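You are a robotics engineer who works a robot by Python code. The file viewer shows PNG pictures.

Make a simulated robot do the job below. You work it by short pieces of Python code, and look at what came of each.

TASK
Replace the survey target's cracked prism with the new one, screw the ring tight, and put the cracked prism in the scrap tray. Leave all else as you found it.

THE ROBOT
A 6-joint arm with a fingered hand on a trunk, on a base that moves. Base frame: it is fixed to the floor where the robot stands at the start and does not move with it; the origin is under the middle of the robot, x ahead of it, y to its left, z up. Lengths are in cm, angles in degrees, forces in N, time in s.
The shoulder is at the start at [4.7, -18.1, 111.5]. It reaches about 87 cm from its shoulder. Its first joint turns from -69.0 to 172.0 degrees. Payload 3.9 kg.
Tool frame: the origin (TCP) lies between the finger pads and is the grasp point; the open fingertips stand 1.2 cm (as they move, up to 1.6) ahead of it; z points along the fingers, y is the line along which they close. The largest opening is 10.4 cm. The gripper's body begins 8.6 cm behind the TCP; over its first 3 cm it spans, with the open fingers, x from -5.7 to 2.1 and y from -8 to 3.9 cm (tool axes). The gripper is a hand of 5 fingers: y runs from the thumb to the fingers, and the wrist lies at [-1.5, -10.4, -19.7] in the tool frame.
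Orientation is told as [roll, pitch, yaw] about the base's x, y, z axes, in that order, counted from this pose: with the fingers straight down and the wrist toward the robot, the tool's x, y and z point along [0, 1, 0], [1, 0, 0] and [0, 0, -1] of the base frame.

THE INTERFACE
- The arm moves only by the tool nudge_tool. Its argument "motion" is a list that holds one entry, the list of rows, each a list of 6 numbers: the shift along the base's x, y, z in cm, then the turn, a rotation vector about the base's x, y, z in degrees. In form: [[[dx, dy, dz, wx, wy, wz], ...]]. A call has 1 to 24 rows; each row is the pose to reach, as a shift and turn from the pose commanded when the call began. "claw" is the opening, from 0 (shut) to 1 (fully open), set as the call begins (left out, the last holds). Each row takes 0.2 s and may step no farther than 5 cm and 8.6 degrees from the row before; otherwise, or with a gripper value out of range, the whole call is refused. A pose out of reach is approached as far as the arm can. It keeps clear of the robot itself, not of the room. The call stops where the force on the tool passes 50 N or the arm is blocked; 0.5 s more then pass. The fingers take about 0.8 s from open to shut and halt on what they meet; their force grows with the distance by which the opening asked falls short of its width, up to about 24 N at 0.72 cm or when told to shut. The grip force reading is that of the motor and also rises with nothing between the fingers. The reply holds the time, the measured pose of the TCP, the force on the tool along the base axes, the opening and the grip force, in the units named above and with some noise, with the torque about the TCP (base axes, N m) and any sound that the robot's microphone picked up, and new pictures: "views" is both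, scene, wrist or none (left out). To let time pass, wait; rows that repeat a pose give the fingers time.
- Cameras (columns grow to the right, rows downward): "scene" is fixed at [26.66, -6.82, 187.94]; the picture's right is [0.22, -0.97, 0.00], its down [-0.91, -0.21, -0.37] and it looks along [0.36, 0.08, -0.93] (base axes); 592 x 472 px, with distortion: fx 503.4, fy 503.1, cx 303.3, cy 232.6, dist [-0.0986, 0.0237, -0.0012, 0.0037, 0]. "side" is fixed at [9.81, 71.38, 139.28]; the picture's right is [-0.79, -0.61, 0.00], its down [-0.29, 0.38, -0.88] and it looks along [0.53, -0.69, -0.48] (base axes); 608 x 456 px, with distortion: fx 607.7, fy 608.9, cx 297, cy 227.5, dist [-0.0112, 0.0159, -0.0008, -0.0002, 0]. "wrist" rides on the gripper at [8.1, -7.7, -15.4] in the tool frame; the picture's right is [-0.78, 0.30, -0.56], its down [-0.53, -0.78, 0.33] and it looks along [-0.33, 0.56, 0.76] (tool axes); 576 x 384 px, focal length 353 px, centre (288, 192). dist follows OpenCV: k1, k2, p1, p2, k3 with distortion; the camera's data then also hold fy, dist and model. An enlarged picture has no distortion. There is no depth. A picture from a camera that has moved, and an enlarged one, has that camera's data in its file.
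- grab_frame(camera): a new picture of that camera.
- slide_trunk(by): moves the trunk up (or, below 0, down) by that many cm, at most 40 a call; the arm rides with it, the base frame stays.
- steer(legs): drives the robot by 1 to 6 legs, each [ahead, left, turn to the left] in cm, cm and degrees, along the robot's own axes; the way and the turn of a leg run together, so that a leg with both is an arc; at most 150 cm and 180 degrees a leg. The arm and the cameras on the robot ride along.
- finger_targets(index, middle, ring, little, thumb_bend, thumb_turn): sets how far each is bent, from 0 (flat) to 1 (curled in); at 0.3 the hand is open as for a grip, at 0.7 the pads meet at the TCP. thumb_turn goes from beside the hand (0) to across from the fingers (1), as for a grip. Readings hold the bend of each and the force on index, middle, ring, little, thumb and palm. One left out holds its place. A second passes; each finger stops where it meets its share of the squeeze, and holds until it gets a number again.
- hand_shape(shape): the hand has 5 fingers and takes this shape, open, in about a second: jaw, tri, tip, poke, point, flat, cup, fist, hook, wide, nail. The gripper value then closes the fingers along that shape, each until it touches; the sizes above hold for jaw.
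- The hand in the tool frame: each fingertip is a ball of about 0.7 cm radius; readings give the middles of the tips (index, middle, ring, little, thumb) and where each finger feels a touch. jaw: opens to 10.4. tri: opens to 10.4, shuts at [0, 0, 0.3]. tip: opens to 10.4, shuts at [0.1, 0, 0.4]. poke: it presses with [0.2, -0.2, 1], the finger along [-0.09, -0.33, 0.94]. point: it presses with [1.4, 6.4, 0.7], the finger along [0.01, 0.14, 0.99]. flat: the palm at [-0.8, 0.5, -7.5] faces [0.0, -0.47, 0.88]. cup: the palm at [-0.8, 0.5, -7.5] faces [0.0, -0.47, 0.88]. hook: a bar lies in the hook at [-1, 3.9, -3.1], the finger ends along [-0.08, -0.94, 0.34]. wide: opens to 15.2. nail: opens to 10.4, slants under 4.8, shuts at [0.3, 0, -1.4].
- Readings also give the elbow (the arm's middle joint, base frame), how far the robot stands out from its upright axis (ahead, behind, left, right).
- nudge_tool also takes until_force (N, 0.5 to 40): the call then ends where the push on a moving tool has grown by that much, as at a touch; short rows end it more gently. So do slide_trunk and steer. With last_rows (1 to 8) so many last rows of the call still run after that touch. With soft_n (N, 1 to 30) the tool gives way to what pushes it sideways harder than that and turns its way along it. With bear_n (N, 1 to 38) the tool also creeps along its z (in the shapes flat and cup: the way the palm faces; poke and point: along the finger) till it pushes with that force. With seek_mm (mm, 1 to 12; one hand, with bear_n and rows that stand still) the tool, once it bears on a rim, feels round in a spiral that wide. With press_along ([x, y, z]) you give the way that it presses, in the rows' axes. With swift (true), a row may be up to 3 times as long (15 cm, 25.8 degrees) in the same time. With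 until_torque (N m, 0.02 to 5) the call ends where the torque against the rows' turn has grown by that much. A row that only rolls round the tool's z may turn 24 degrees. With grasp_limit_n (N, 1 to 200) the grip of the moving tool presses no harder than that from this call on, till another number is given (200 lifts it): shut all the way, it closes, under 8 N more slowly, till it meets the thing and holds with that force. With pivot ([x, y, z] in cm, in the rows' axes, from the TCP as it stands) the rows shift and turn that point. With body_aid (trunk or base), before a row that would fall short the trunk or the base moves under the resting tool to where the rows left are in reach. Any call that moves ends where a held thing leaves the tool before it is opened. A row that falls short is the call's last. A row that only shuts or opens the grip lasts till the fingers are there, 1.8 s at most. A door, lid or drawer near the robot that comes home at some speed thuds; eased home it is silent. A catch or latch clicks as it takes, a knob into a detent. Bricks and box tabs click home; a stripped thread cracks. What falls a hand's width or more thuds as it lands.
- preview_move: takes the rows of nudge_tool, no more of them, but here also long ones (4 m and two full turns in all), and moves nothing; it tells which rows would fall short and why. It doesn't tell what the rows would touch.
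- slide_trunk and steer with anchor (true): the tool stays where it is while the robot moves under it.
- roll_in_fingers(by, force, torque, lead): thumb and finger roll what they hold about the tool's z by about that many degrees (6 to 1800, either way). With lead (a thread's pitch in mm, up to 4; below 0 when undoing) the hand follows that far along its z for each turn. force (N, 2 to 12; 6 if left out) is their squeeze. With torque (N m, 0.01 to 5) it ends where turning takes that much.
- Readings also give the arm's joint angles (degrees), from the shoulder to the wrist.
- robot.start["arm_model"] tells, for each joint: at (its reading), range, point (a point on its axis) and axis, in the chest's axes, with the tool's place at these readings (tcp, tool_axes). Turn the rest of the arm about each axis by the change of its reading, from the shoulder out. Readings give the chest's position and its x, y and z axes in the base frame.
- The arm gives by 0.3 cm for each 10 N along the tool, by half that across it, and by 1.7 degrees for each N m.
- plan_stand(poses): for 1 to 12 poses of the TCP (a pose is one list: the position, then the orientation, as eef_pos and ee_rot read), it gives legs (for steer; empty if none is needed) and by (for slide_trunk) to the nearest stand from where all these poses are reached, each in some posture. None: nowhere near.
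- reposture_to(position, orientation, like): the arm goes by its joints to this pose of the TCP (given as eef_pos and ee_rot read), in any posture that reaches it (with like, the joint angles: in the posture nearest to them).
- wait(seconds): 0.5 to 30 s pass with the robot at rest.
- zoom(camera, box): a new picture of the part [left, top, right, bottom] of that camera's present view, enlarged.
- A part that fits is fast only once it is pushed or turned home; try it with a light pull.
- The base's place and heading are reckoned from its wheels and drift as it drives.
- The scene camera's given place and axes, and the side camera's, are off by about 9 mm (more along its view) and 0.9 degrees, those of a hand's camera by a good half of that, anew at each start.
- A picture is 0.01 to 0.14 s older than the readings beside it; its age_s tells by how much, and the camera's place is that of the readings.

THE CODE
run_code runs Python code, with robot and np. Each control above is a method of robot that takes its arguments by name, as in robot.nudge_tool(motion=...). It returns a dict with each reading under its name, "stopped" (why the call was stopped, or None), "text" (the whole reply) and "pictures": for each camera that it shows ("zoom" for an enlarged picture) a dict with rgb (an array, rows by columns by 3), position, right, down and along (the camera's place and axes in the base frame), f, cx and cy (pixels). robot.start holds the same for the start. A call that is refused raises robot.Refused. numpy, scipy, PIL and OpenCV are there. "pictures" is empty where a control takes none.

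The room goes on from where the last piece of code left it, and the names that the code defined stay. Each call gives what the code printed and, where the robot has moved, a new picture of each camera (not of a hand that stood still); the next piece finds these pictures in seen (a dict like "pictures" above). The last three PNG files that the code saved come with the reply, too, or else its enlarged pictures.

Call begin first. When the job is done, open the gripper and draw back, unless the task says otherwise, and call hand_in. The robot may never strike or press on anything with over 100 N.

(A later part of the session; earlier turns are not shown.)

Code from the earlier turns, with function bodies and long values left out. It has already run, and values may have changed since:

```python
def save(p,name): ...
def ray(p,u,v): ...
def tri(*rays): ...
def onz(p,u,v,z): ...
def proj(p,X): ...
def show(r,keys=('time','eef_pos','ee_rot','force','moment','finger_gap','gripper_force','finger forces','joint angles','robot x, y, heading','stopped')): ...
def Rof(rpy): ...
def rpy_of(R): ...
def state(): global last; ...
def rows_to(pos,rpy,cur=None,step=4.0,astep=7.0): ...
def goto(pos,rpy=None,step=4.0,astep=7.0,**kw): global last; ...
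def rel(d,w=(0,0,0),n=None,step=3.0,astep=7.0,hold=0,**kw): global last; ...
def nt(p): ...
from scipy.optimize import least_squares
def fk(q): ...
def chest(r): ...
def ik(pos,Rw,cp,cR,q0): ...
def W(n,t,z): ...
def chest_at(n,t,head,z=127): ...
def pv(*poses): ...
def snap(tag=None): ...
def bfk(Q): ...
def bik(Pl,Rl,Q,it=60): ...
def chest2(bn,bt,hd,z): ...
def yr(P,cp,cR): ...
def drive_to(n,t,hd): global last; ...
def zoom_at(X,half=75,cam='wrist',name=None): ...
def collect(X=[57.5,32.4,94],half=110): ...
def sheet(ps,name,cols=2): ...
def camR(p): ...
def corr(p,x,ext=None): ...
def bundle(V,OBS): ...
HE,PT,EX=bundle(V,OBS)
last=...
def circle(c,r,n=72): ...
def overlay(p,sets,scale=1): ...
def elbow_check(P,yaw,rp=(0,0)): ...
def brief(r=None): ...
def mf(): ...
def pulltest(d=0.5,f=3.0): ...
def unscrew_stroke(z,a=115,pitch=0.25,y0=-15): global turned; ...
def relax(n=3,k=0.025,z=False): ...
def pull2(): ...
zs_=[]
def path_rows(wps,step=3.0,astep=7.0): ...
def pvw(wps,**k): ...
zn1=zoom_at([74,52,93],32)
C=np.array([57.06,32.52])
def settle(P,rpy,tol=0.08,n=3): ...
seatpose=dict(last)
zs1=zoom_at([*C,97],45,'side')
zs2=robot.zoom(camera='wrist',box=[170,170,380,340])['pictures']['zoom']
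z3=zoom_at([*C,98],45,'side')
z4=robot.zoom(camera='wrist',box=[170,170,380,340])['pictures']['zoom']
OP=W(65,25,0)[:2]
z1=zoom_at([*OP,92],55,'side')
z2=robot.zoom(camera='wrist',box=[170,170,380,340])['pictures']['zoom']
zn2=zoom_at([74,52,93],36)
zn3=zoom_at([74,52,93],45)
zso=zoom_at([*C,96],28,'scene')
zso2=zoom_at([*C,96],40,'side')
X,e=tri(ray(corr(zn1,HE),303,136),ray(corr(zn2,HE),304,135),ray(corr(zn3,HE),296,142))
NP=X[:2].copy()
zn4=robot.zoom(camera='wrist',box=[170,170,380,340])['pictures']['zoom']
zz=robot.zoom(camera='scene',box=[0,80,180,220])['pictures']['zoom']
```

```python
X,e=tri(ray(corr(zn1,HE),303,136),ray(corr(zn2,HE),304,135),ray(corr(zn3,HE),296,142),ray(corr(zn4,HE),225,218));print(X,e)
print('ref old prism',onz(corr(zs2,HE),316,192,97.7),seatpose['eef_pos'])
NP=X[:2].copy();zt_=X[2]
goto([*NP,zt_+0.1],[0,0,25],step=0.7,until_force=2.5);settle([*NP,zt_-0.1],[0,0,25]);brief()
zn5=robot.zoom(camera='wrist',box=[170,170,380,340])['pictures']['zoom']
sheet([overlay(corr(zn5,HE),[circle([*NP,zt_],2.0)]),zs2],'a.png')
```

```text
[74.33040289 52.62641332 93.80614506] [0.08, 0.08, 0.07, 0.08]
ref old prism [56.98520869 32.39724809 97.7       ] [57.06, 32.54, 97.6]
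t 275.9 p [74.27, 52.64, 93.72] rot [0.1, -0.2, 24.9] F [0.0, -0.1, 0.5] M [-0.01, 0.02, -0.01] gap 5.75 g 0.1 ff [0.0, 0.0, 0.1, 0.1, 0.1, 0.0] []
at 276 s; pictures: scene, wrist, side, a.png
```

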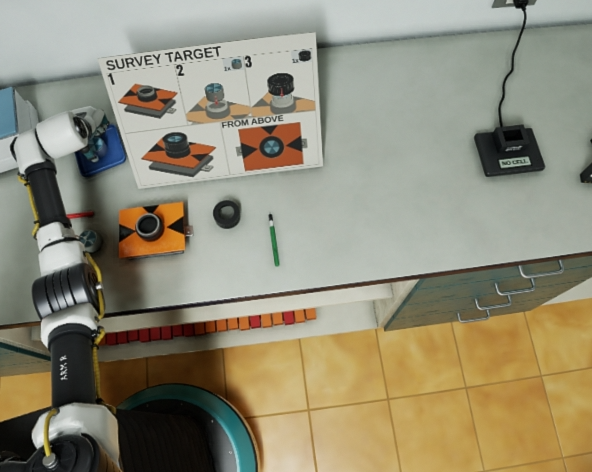

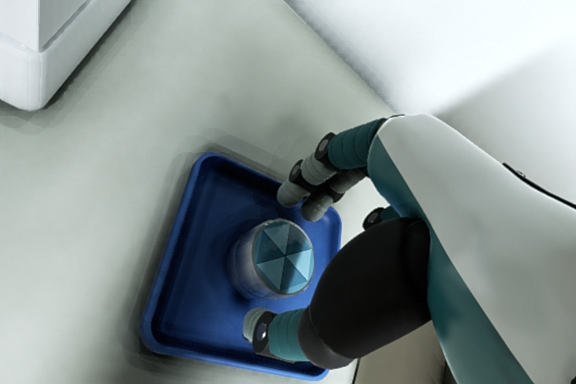

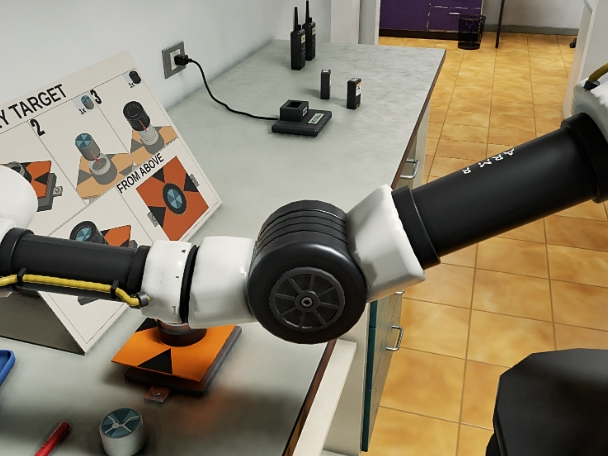

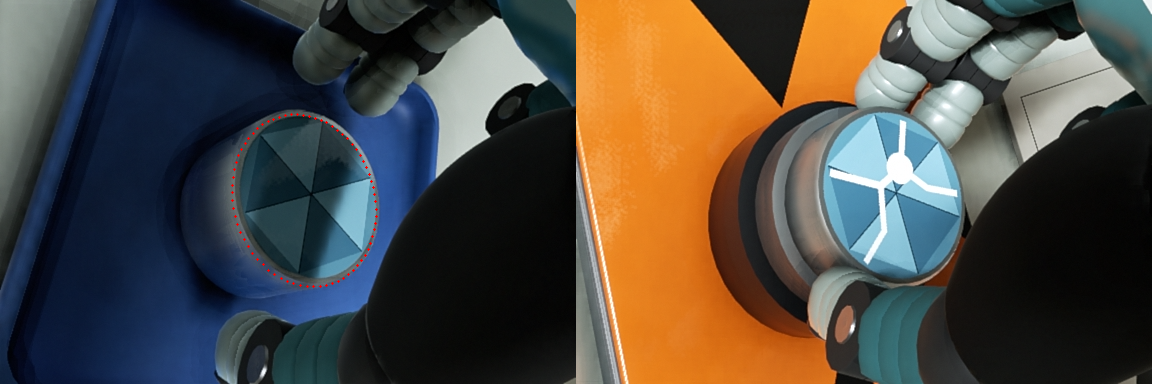

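```python
rel([0,0,-0.22],n=2,hold=1);brief()
r=rel([0,0,0],hold=8,claw=0.0,grasp_limit_n=10);brief();print(r['fingertips'],r.get('touch'),mf())
za=robot.zoom(camera='wrist',box=[170,170,380,340])['pictures']['zoom']
rel([0,0,0.8],n=4,hold=2);brief();print(mf())
rel([0,0,5],n=6);brief()
zb=robot.zoom(camera='wrist',box=[170,170,380,340])['pictures']['zoom']
sheet([za,zb,zs2,z4],'a.png')
```

```text
t 276.7 p [74.32, 52.55, 93.5] rot [0.1, -0.2, 24.9] F [0.2, 0.1, 0.1] M [0.0, -0.01, 0.01] gap 5.75 g 0.1 ff [0.1, 0.1, 0.1, 0.1, 0.1, 0.1] []
t 279.7 p [74.32, 52.57, 93.49] rot [0.1, -0.2, 24.9] F [0.4, 0.3, -0.3] M [0.04, -0.03, 0.0] gap 3.62 g 9.6 ff [4.4, 4.8, 0.0, 0.0, 8.9, 0.0] []
[[0.78, 2.38, 0.38], [-0.92, 2.42, 0.43], [-2.44, -0.48, -6.58], [-3.67, -0.62, -6.94], [-0.04, -2.66, 0.3]] [[0.71, 1.9, 0.42], [-0.84, 1.89, 0.37], None, None, [0.18, -2.08, 0.23]] [-0.05, 0.09, 0.15]
t 281.0 p [74.37, 52.65, 94.39] rot [0.1, -0.2, 24.9] F [-0.4, 0.4, -1.3] M [-0.01, 0.0, 0.0] gap 3.54 g 10.0 ff [4.0, 4.3, 0.0, 0.1, 8.3, 0.0] []
[-0.21, 0.27, -1.12]
t 282.6 p [74.31, 52.62, 99.14] rot [0.1, -0.2, 24.9] F [-0.2, -0.2, -1.7] M [0.0, -0.01, 0.01] gap 3.54 g 10.3 ff [3.9, 4.3, 0.0, 0.0, 8.3, 0.0] []
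at 283 s; pictures: scene, wrist, side, a.png
```

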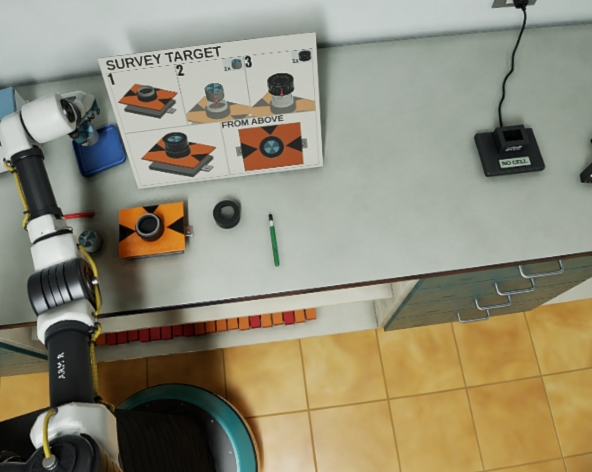

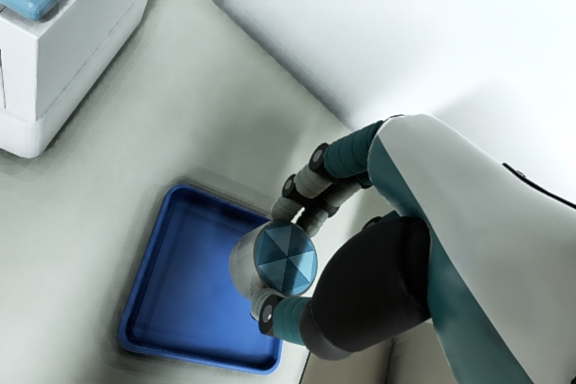

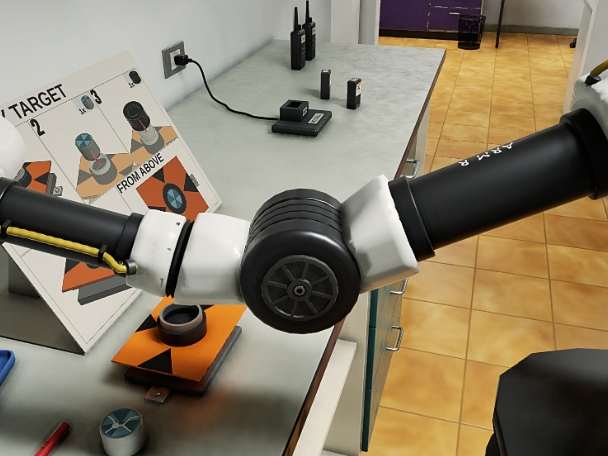

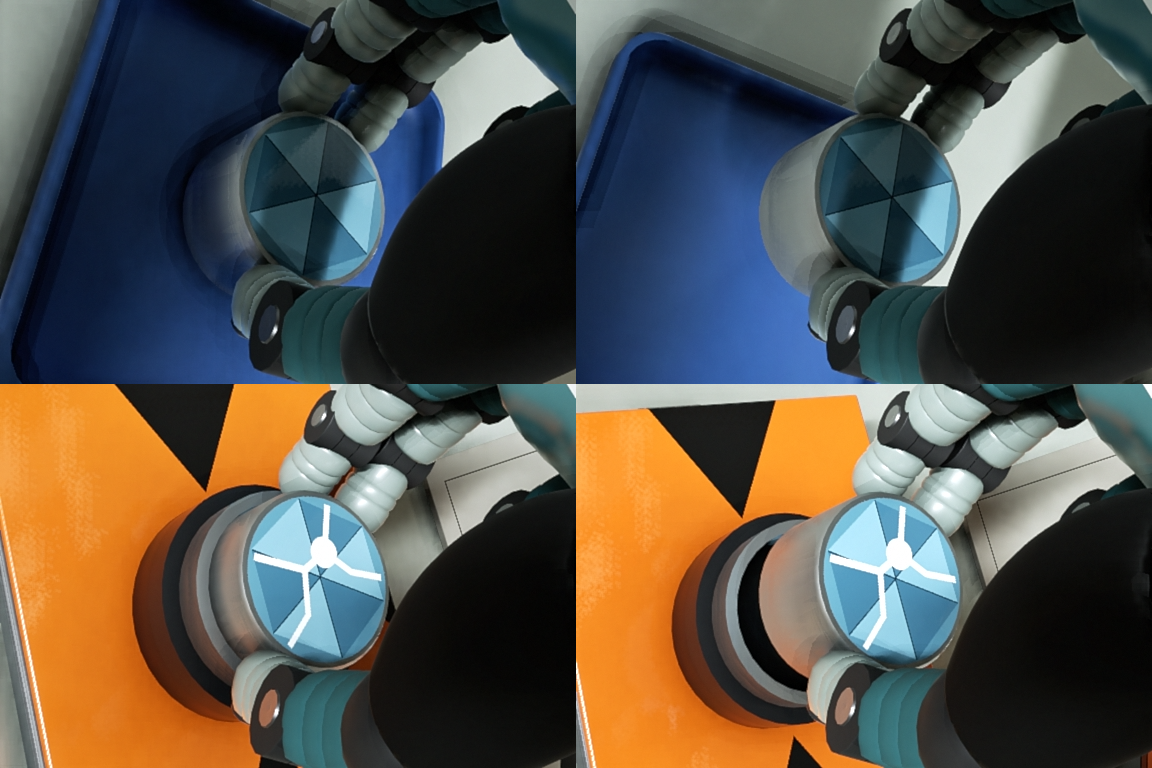

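```python
wps=[(W(79,24,101),[0,0,35]),(W(69,20,101),[0,0,60]),([*C,100.6],[0,0,70])]
print(pvw(wps))
for P,rpy in wps: goto(P,rpy,step=2.5)
settle([*C,99.6],[0,0,70]);brief()
za=zoom_at([*C,98],45,'side');zb=robot.zoom(camera='wrist',box=[170,170,380,340])['pictures']['zoom']
sheet([za,zb,z3,z4],'a.png')
```

```text
every row is in reach
t 288.8 p [56.97, 32.58, 99.56] rot [0.1, -0.1, 70.2] F [0.4, 0.6, -0.8] M [0.0, -0.02, -0.01] gap 3.48 g 10.5 ff [5.3, 3.9, 0.0, 0.0, 9.1, 0.0] []
at 289 s; pictures: scene, wrist, side, a.png
```

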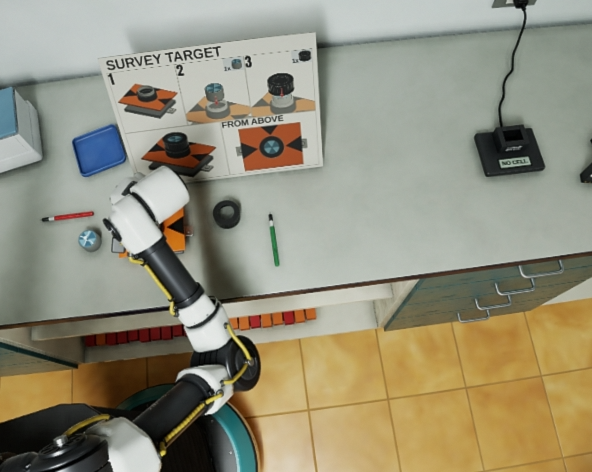

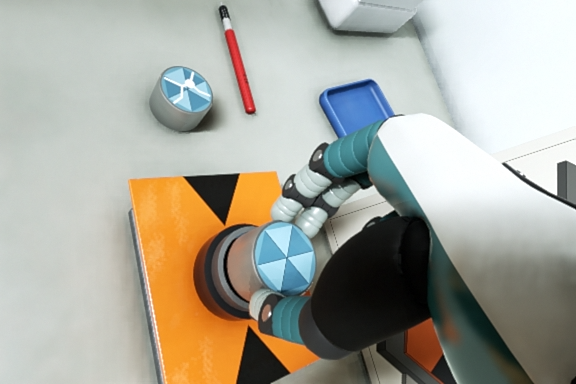

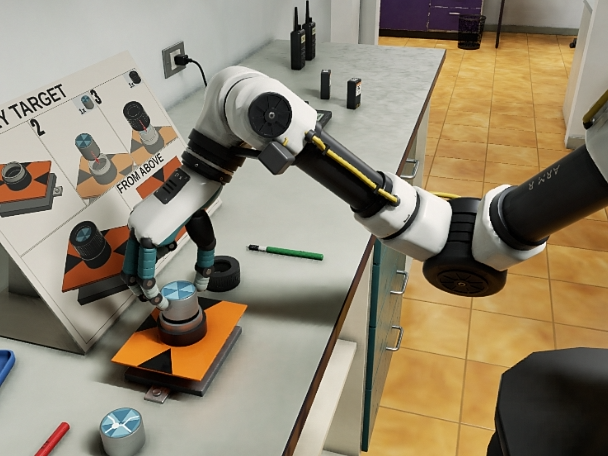

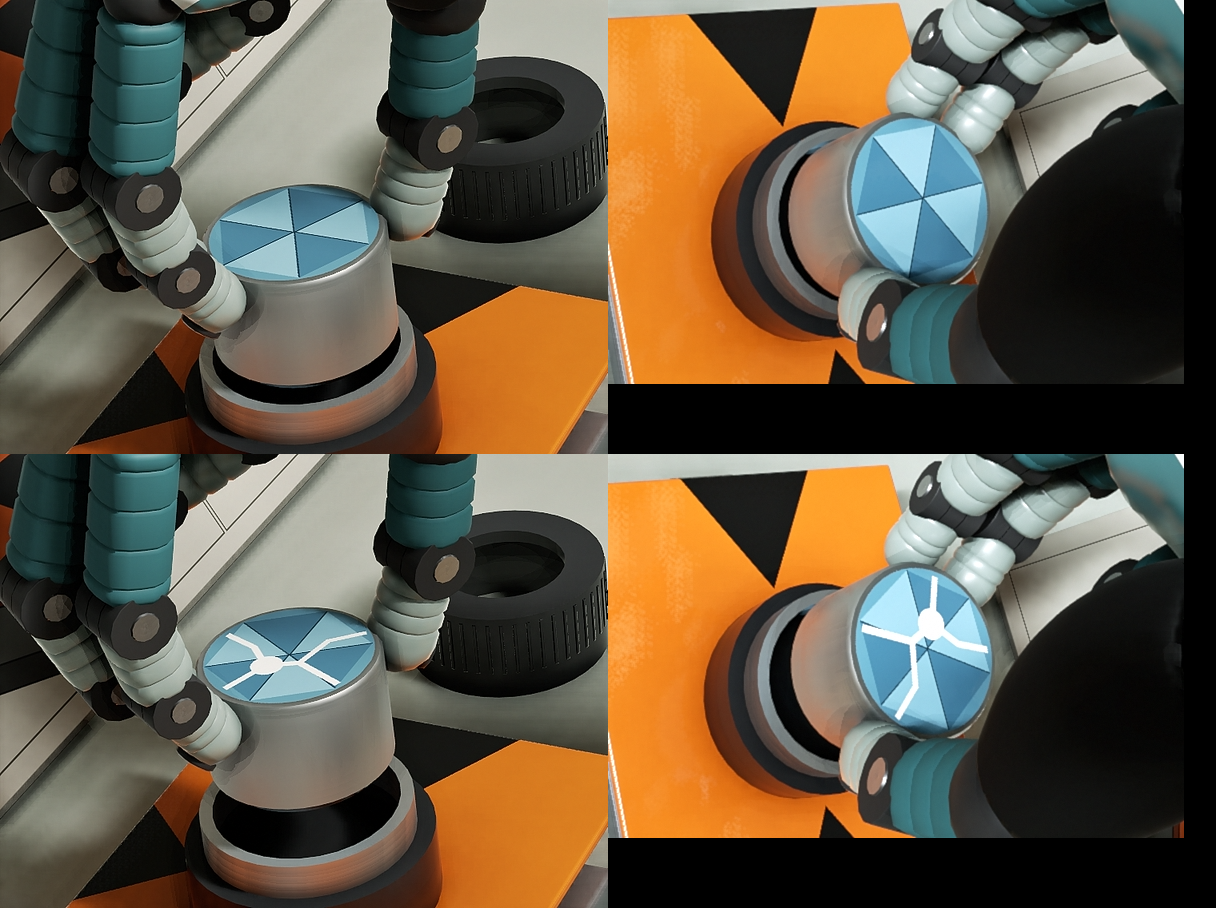

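```python
r=rel([0.04,0,-2.3],n=23,until_force=2.5);brief()
rel([0,0,0],hold=2);print(mf())
za=zoom_at([*C,97],45,'side');zb=robot.zoom(camera='wrist',box=[170,170,380,340])['pictures']['zoom']
sheet([za,zb,zs1,zs2],'a.png')
```

```text
STOP stopped in row 21: the force on the tool changed by as much as was asked; the commanded pose now lies on the row's line, as far along as the tool got
t 293.4 p [56.99, 32.52, 97.8] rot [0.1, -0.1, 70.2] F [-0.5, -0.2, -0.8] M [-0.02, -0.05, 0.0] gap 3.45 g 10.1 ff [5.3, 5.0, 0.0, 0.1, 9.1, 0.0] []
[-0.19, -0.47, -0.34]
at 294 s; pictures: scene, wrist, side, a.png
```

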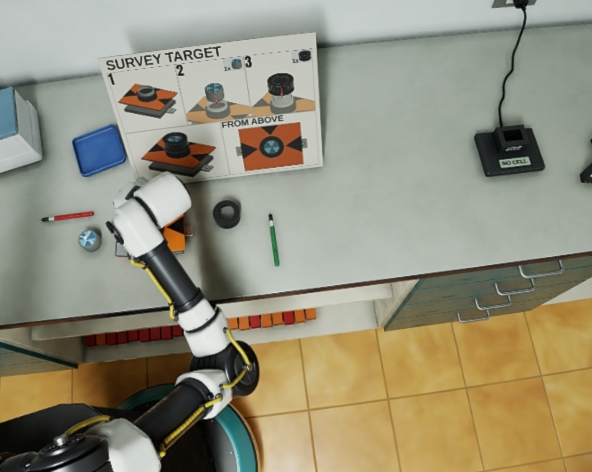

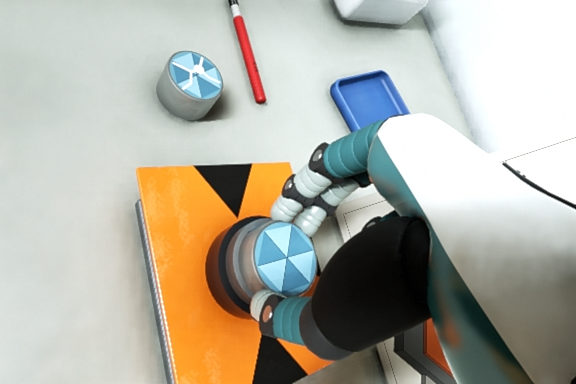

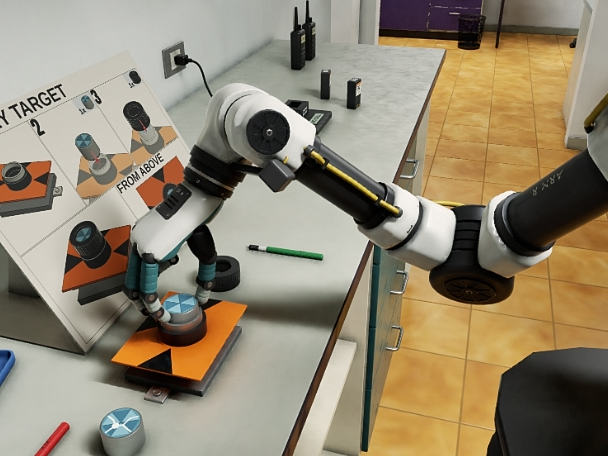

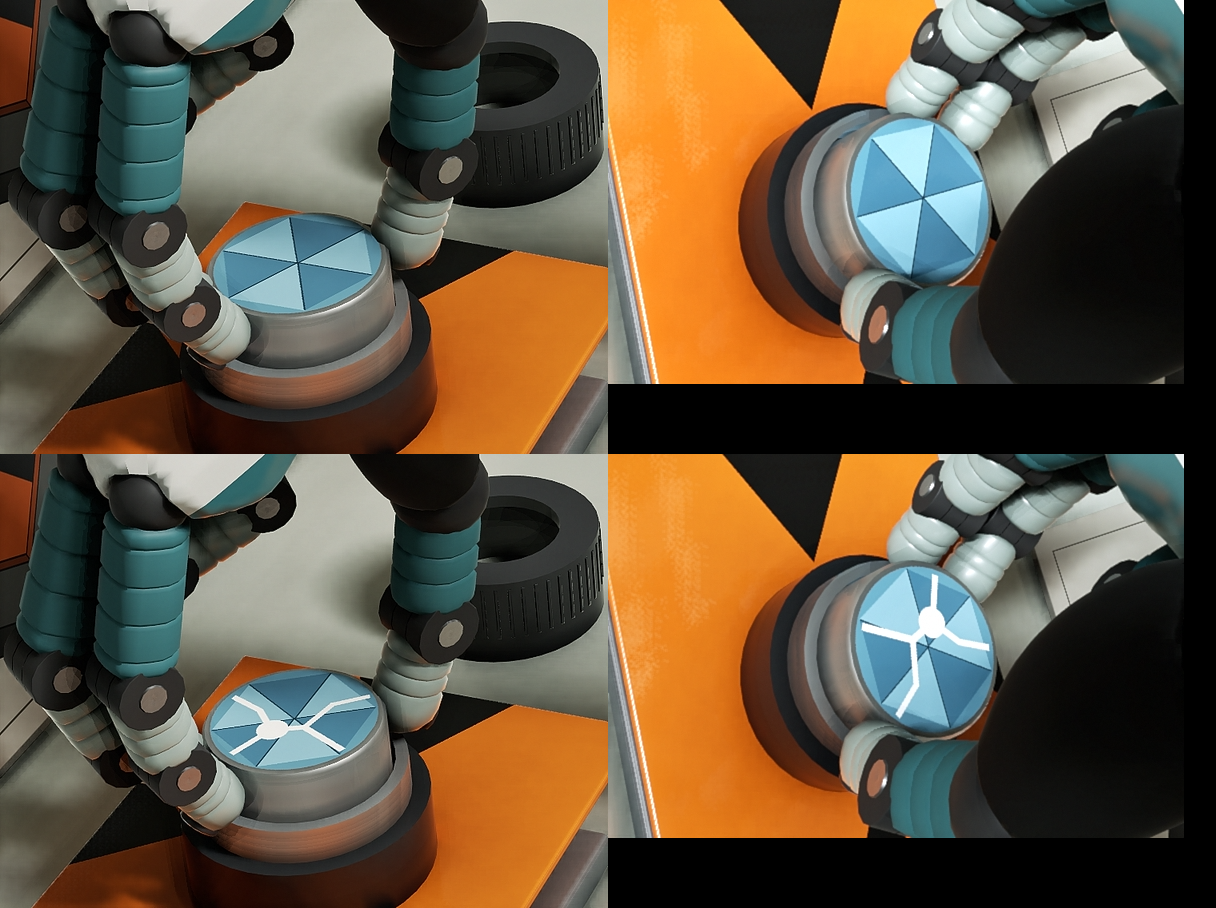

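```python
rel([0,0,-0.08],n=1,hold=2);print(mf())
rel([0,0,0],hold=4,claw=0.55);brief()
goto([*C,101],[0,0,70],step=1.2)
zq=zoom_at([*C,97],45,'side')
RC=np.array([64.66,18.43])
goto([*RC,100.5],[0,0,75],step=3,claw=0.72)
goto([*RC,96],[0,0,75],step=2);settle([*RC,96],[0,0,75]);brief()
za=robot.zoom(camera='wrist',box=[150,170,380,360])['pictures']['zoom']
sheet([zq,overlay(corr(za,HE),[circle([*RC,92.8],2.8),circle([*RC,92.8],1.7),circle([*RC,90.1],2.8)])],'a.png')
```

```text
[0.21, 0.37, 0.56]
t 296.8 p [57.06, 32.5, 97.71] rot [0.1, -0.1, 70.2] F [0.6, -0.1, -0.7] M [0.0, 0.02, 0.01] gap 5.71 g 0.1 ff [0.0, 0.0, 0.1, 0.0, 0.0, 0.0] []
t 302.3 p [64.59, 18.43, 96.03] rot [0.2, 0.2, 75.1] F [0.4, -0.5, -0.4] M [0.0, 0.02, -0.02] gap 7.46 g 0.0 ff [0.0, 0.0, 0.1, 0.0, 0.0, 0.0] []
at 302 s; pictures: scene, wrist, side, a.png
```

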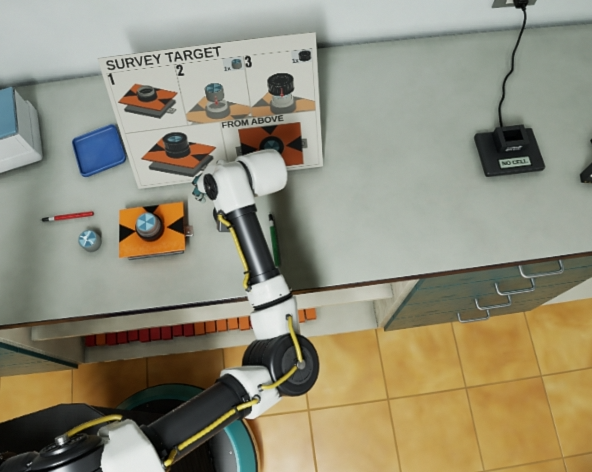

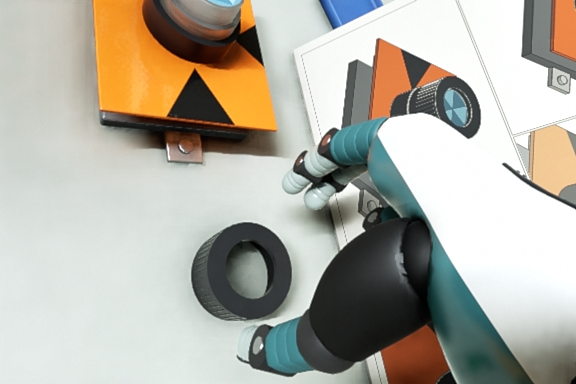

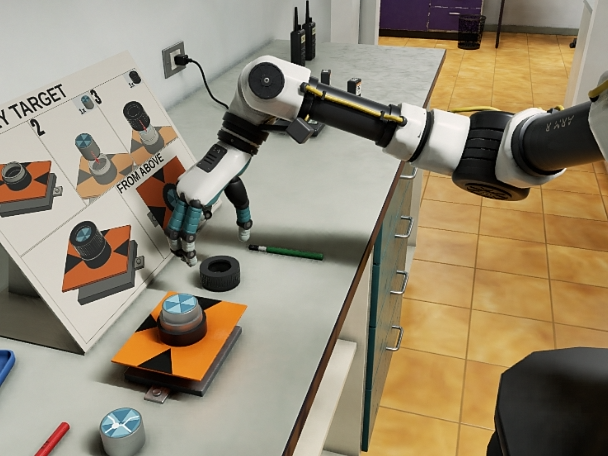

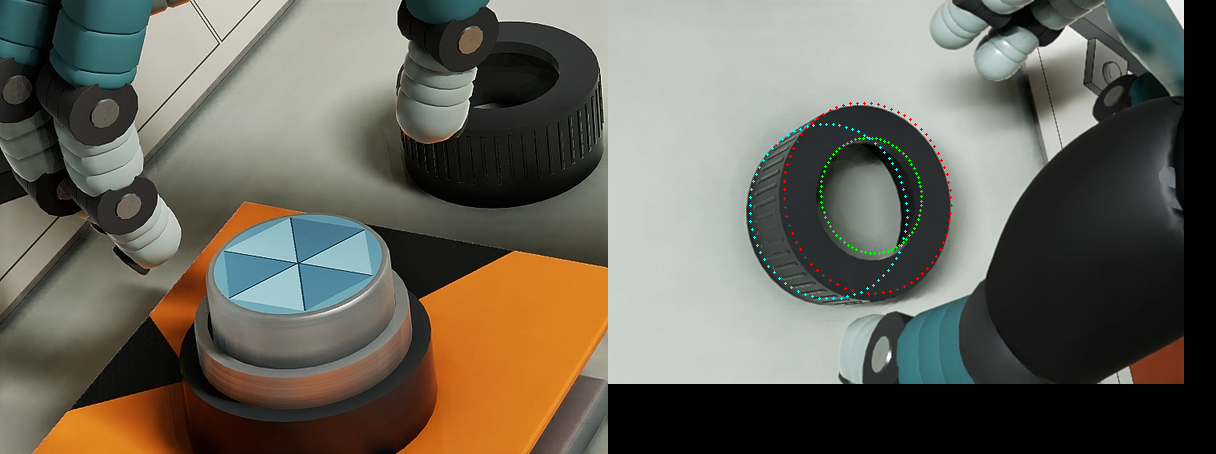

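```python
RC=np.array([64.62,18.38])
goto([*RC,92.0],[0,0,75],step=0.8,until_force=2.5);settle([*RC,91.95],[0,0,75]);brief()
zr0=robot.zoom(camera='wrist',box=[170,170,380,340])['pictures']['zoom'];zr0s=zoom_at([*RC,92],45,'side')
r=rel([0,0,0],hold=9,claw=0.0,grasp_limit_n=9);brief();print(r['fingertips'],r.get('touch'),mf())
zra=robot.zoom(camera='wrist',box=[170,170,380,340])['pictures']['zoom'];zras=zoom_at([*RC,92],45,'side')
rel([0,0,1.0],n=4,hold=2);brief();print(mf())
zrb=robot.zoom(camera='wrist',box=[170,170,380,340])['pictures']['zoom'];zrbs=zoom_at([*RC,92],45,'side')
sheet([zr0,zr0s,zra,zras,zrb,zrbs],'a.png')
```

```text
t 306.0 p [64.55, 18.37, 91.99] rot [0.0, 0.1, 75.0] F [-0.1, -0.2, -0.1] M [0.01, 0.0, -0.01] gap 7.46 g 0.0 ff [0.0, 0.0, 0.1, 0.0, 0.0, 0.0] []
t 309.0 p [64.56, 18.37, 91.99] rot [0.0, 0.1, 75.0] F [-0.2, 0.2, 0.8] M [-0.02, -0.01, -0.04] gap 4.88 g 8.4 ff [4.5, 4.3, 0.0, 0.1, 8.5, 0.0] []
[[0.85, 3.02, 0.41], [-0.91, 3.13, 0.36], [-2.59, -0.54, -6.63], [-3.8, -0.54, -7.01], [-0.12, -3.49, 0.31]] [[0.69, 2.54, 0.37], [-0.68, 2.62, 0.37], None, None, [-0.07, -2.88, 0.3]] [-0.01, 0.06, 0.1]
t 310.3 p [64.42, 18.34, 92.97] rot [0.0, 0.1, 75.1] F [-0.1, -1.2, -1.5] M [0.06, 0.03, -0.01] gap 4.88 g 8.9 ff [4.4, 4.3, 0.0, 0.0, 8.6, 0.1] []
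[0.45, -0.19, -1.04]
at 310 s; pictures: scene, wrist, side, a.png
```

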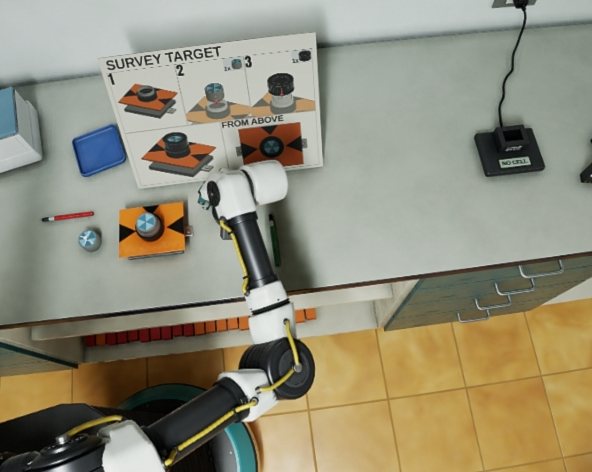

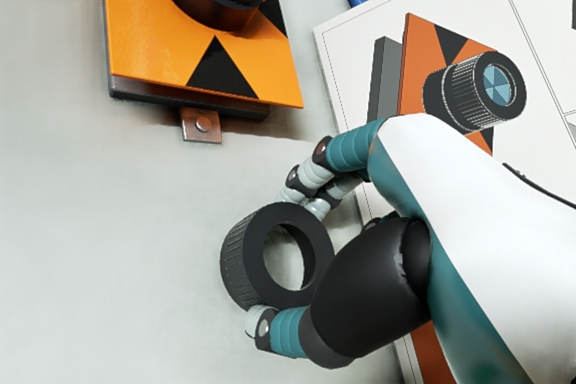

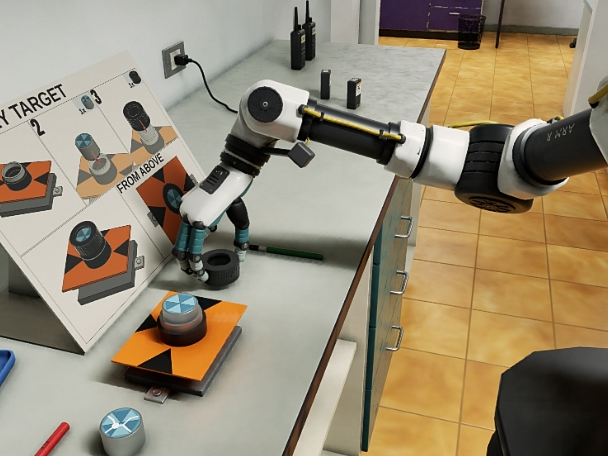

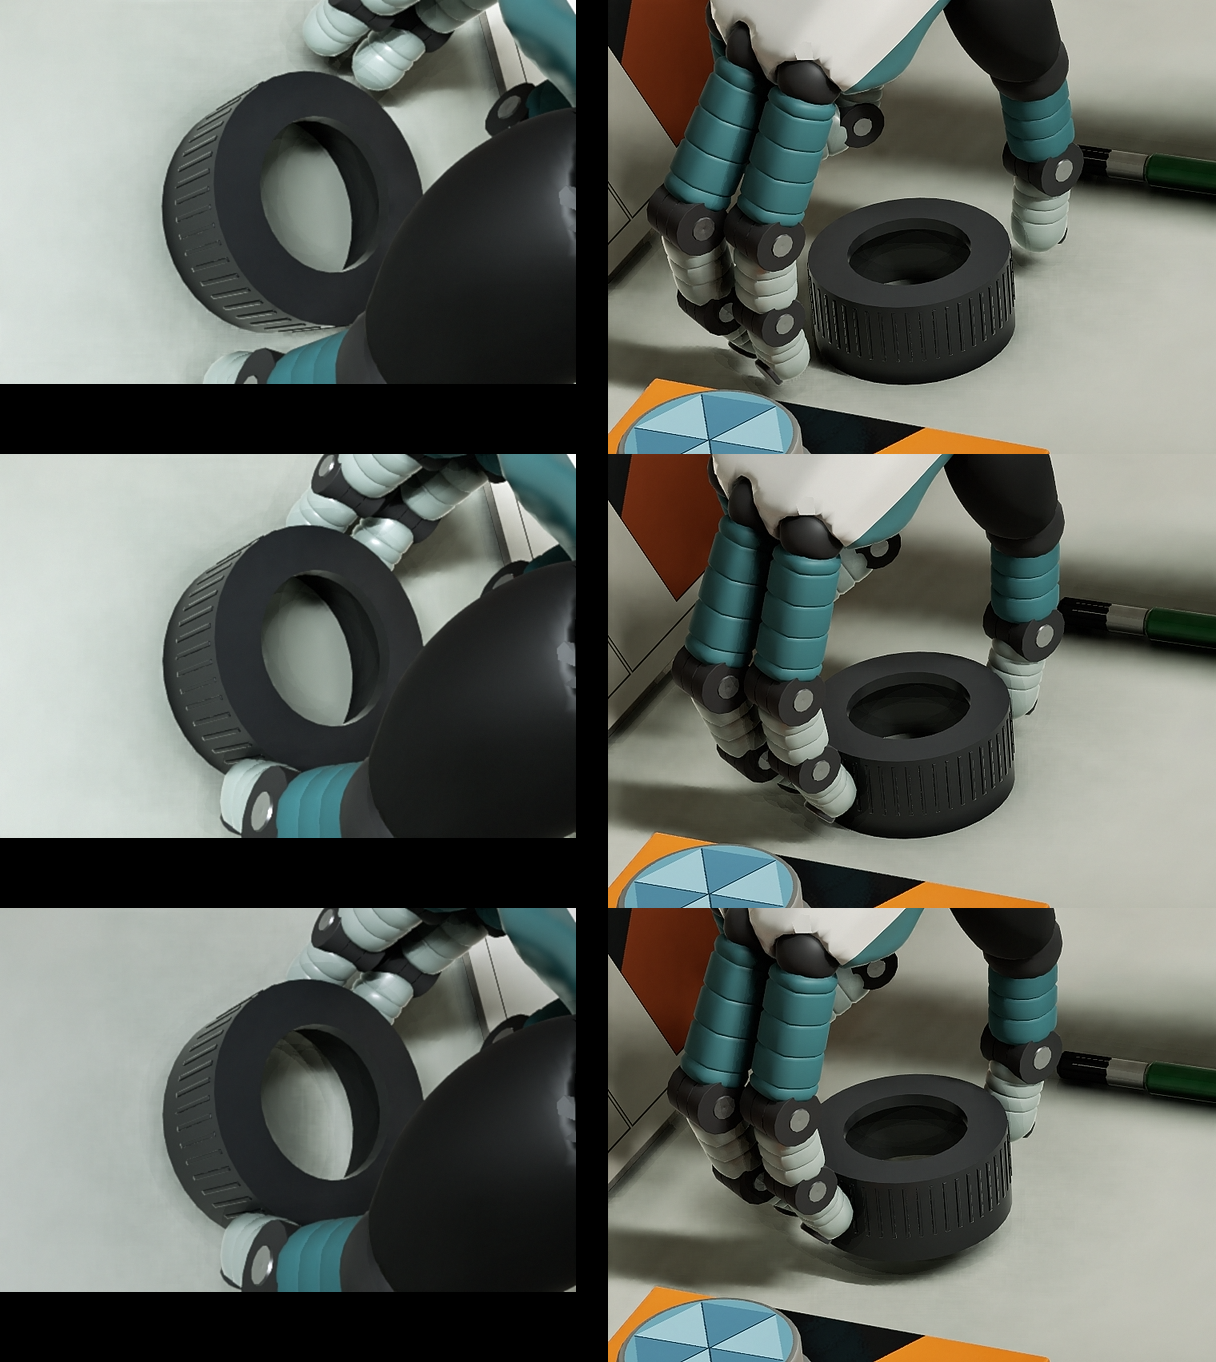

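```python
goto([*RC,101],[0,0,75],step=2)
C=np.array([57.07,32.49])
YW=70
CR=C+0.15*np.array([np.cos(np.radians(YW)),np.sin(np.radians(YW))])
goto([*CR,101],[0,0,YW],step=2.5);settle([*CR,100.3],[0,0,YW]);brief()
za=zoom_at([*C,97],45,'side');zb=robot.zoom(camera='wrist',box=[170,170,380,340])['pictures']['zoom']
rel([0,0,-1.7],n=10,until_force=2);settle([*CR,98.6],[0,0,YW]);brief()
zc_=zoom_at([*C,97],45,'side');zd_=robot.zoom(camera='wrist',box=[170,170,380,340])['pictures']['zoom']
sheet([za,zb,zc_,zd_],'a.png')
```

```text
t 315.9 p [57.27, 32.74, 100.3] rot [0.0, 0.2, 69.9] F [-0.3, 0.1, -0.3] M [-0.01, 0.0, -0.02] gap 4.88 g 9.0 ff [4.4, 4.3, 0.0, 0.0, 8.6, 0.0] []
t 320.3 p [57.02, 32.65, 98.56] rot [0.3, -0.3, 70.3] F [-0.1, 0.4, -0.7] M [-0.01, 0.01, 0.01] gap 4.87 g 8.7 ff [4.8, 4.2, 0.1, 0.0, 8.8, 0.0] []
at 320 s; pictures: scene, wrist, side, a.png
```

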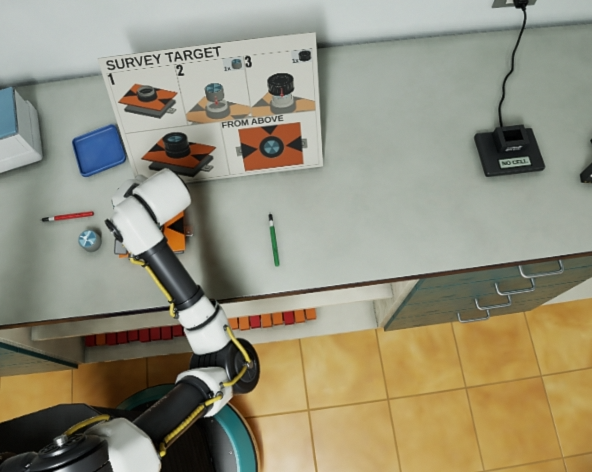

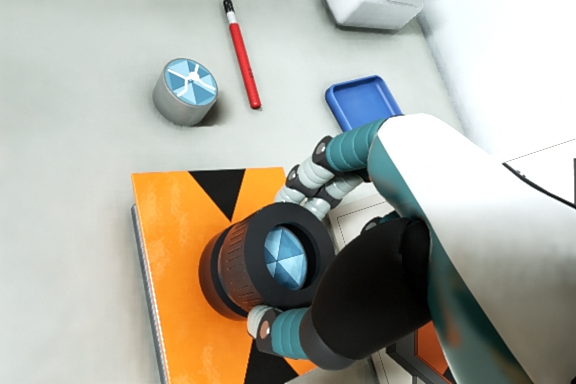

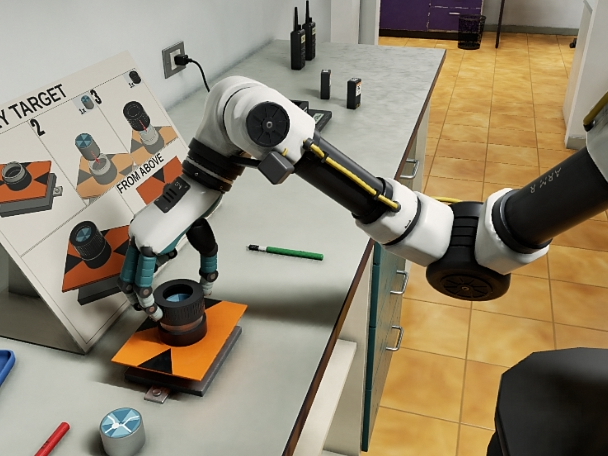

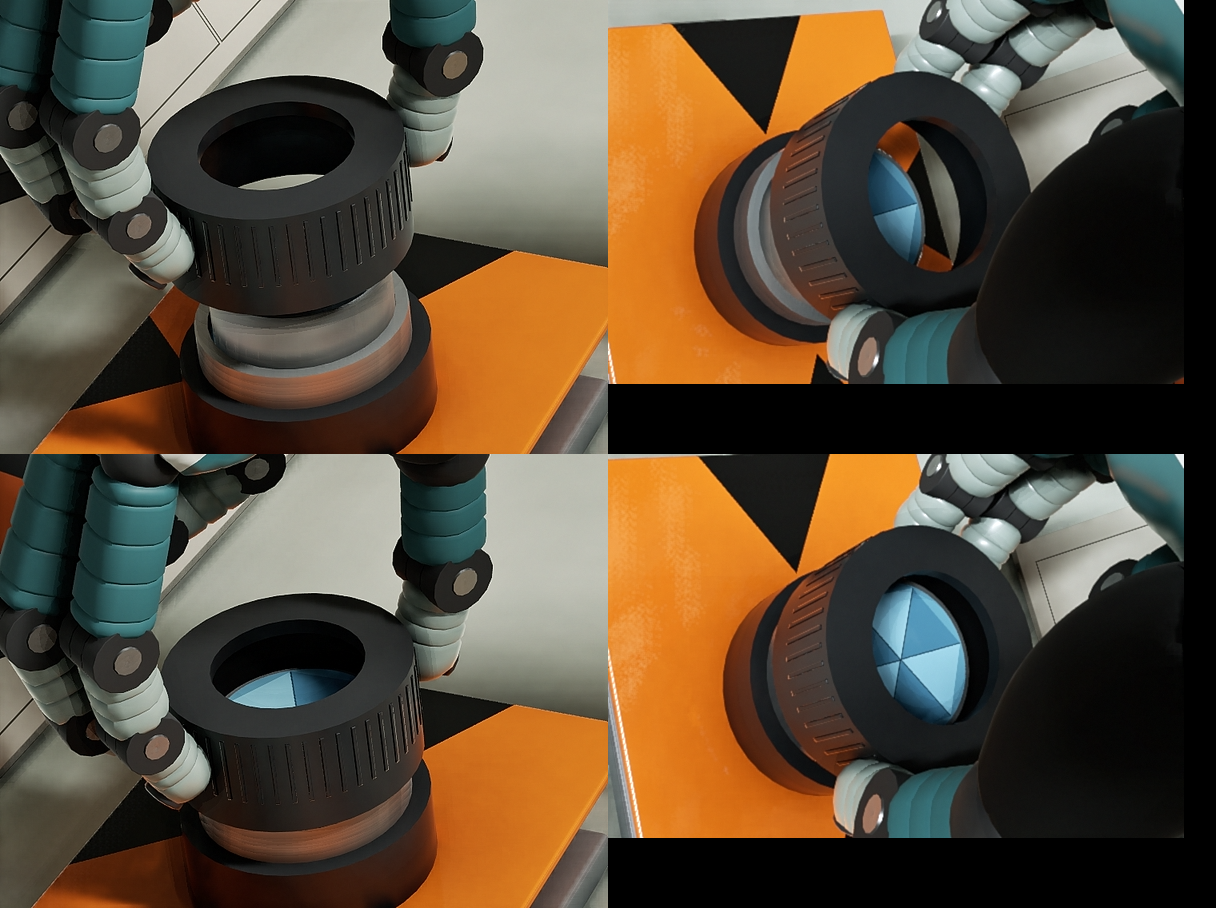

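```python
r=rel([0,0,-1.3],n=16,until_force=2.0);brief()
rel([0,0,0],hold=2);print(mf())
za=robot.zoom(camera='side',box=[120,250,250,360])['pictures']['zoom'];zb=robot.zoom(camera='wrist',box=[170,170,380,340])['pictures']['zoom']
sheet([za,zb,zs_[2]],'a.png')
```

```text
STOP stopped in row 10: the force on the tool changed by as much as was asked; the commanded pose now lies on the row's line, as far along as the tool got
t 322.8 p [57.15, 32.62, 97.86] rot [0.3, -0.2, 70.3] F [0.1, -0.1, -1.8] M [-0.01, 0.0, 0.01] gap 4.88 g 8.8 ff [4.5, 4.4, 0.1, 0.0, 9.0, 0.1] []
[-0.28, -0.33, -1.14]
at 323 s; pictures: scene, wrist, side, a.png
```

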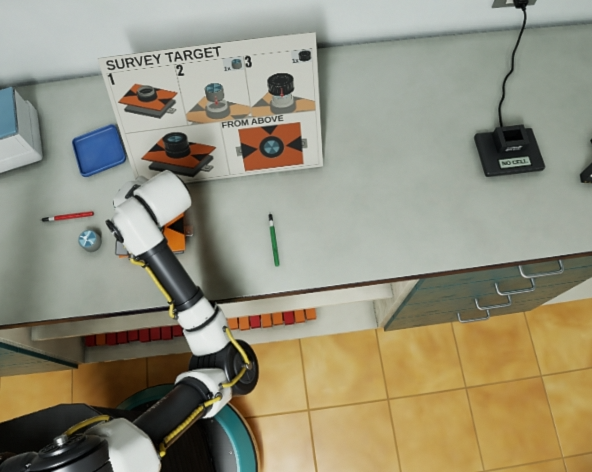

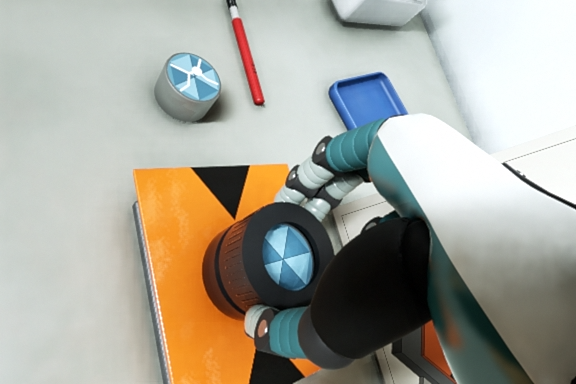

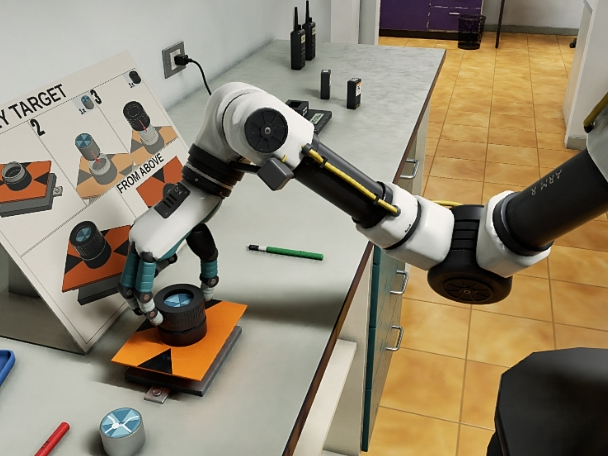

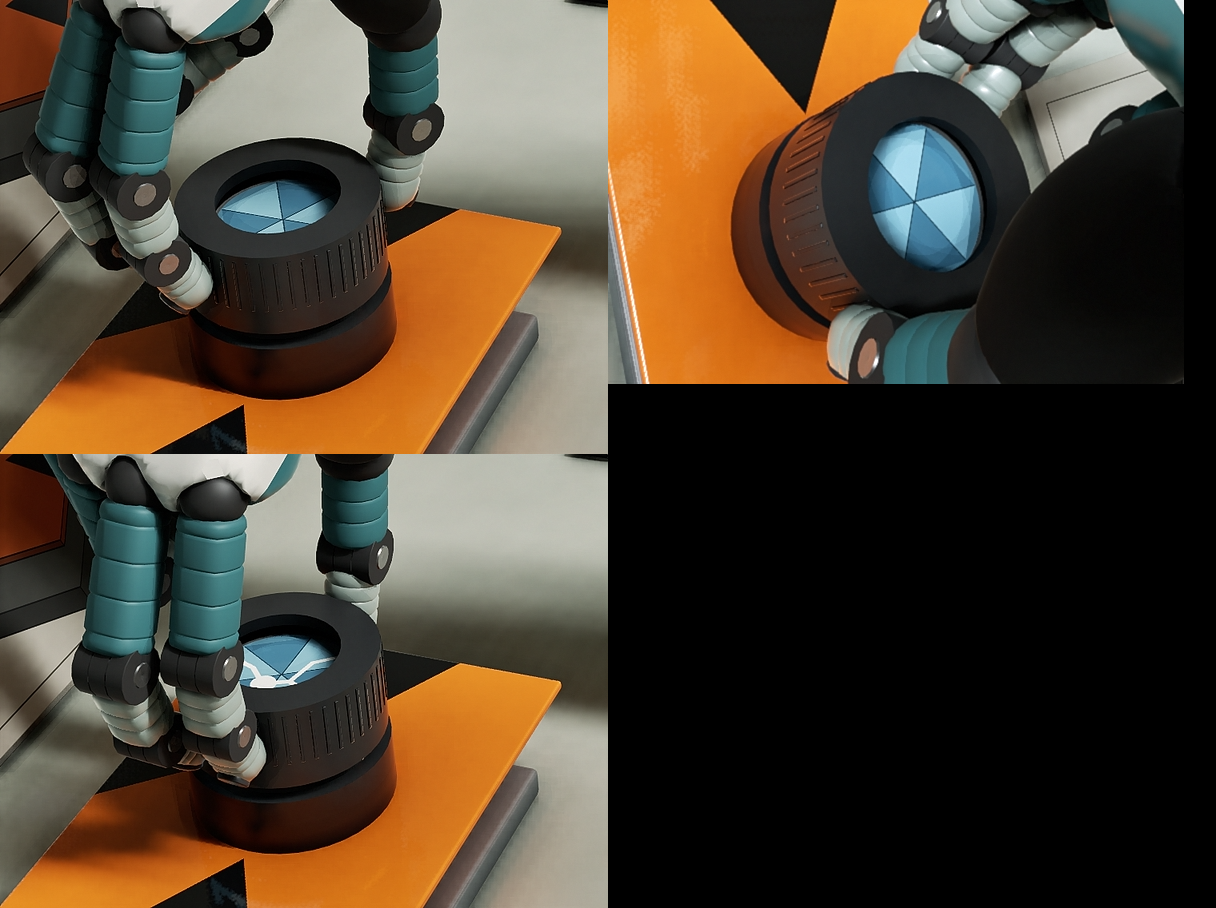

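```python
def piv():
    f=np.array(last['fingertips']);R=Rof(last['ee_rot'])
    P=f[[0,1,4],:2]
    s=least_squares(lambda c:np.linalg.norm(P-c[:2],axis=1)-c[2],[0,0,3.3]).x
    return [float(v) for v in (R@np.array([0,s[1],0]))[:2]]+[0.0]
print(piv())
rel([0,0,0],[0,0,28],astep=4,hold=2,bear_n=2.5,pivot=piv());brief();print(mf())
for a in [30,40,45]:
    rel([0,0,0],[0,0,-a],astep=4,hold=2,bear_n=3,until_torque=0.15,pivot=piv());brief();print(mf())
    if last['stopped']: break
za=robot.zoom(camera='side',box=[120,250,250,360])['pictures']['zoom'];zb=robot.zoom(camera='wrist',box=[170,170,380,340])['pictures']['zoom']
sheet([za,zb],'a.png')
```

```text
[-0.05455764064179732, -0.15237358098411982, 0.0]
t 325.6 p [56.69, 32.61, 97.91] rot [0.3, -0.4, 97.7] F [-7.5, -1.5, 3.1] M [-0.03, 0.0, -0.35] gap 4.84 g 9.0 ff [3.4, 4.8, 0.0, 0.0, 12.3, 0.0] []
[-7.45, -1.57, 1.91]
t 327.8 p [56.89, 32.57, 97.72] rot [0.0, -0.2, 68.5] F [-4.1, 0.8, 3.6] M [0.02, 0.03, 0.06] gap 4.85 g 8.6 ff [3.7, 5.0, 0.0, 0.0, 8.7, 0.0] []
[-5.35, 0.65, 1.47]
t 330.5 p [57.09, 32.76, 97.8] rot [0.5, -0.4, 28.4] F [-2.6, 5.3, 2.2] M [0.04, 0.01, 0.01] gap 4.82 g 8.9 ff [4.1, 5.0, 0.0, 0.0, 8.8, 0.1] []
[-2.75, 4.45, 3.22]
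t 333.6 p [57.22, 32.56, 97.7] rot [0.2, -0.1, -16.3] F [-1.0, 5.6, 2.5] M [0.03, -0.06, 0.01] gap 4.81 g 9.1 ff [3.7, 4.2, 0.0, 0.0, 9.2, 0.0] []
[-0.04, 4.76, 2.37]
at 334 s; pictures: scene, wrist, side, a.png
```

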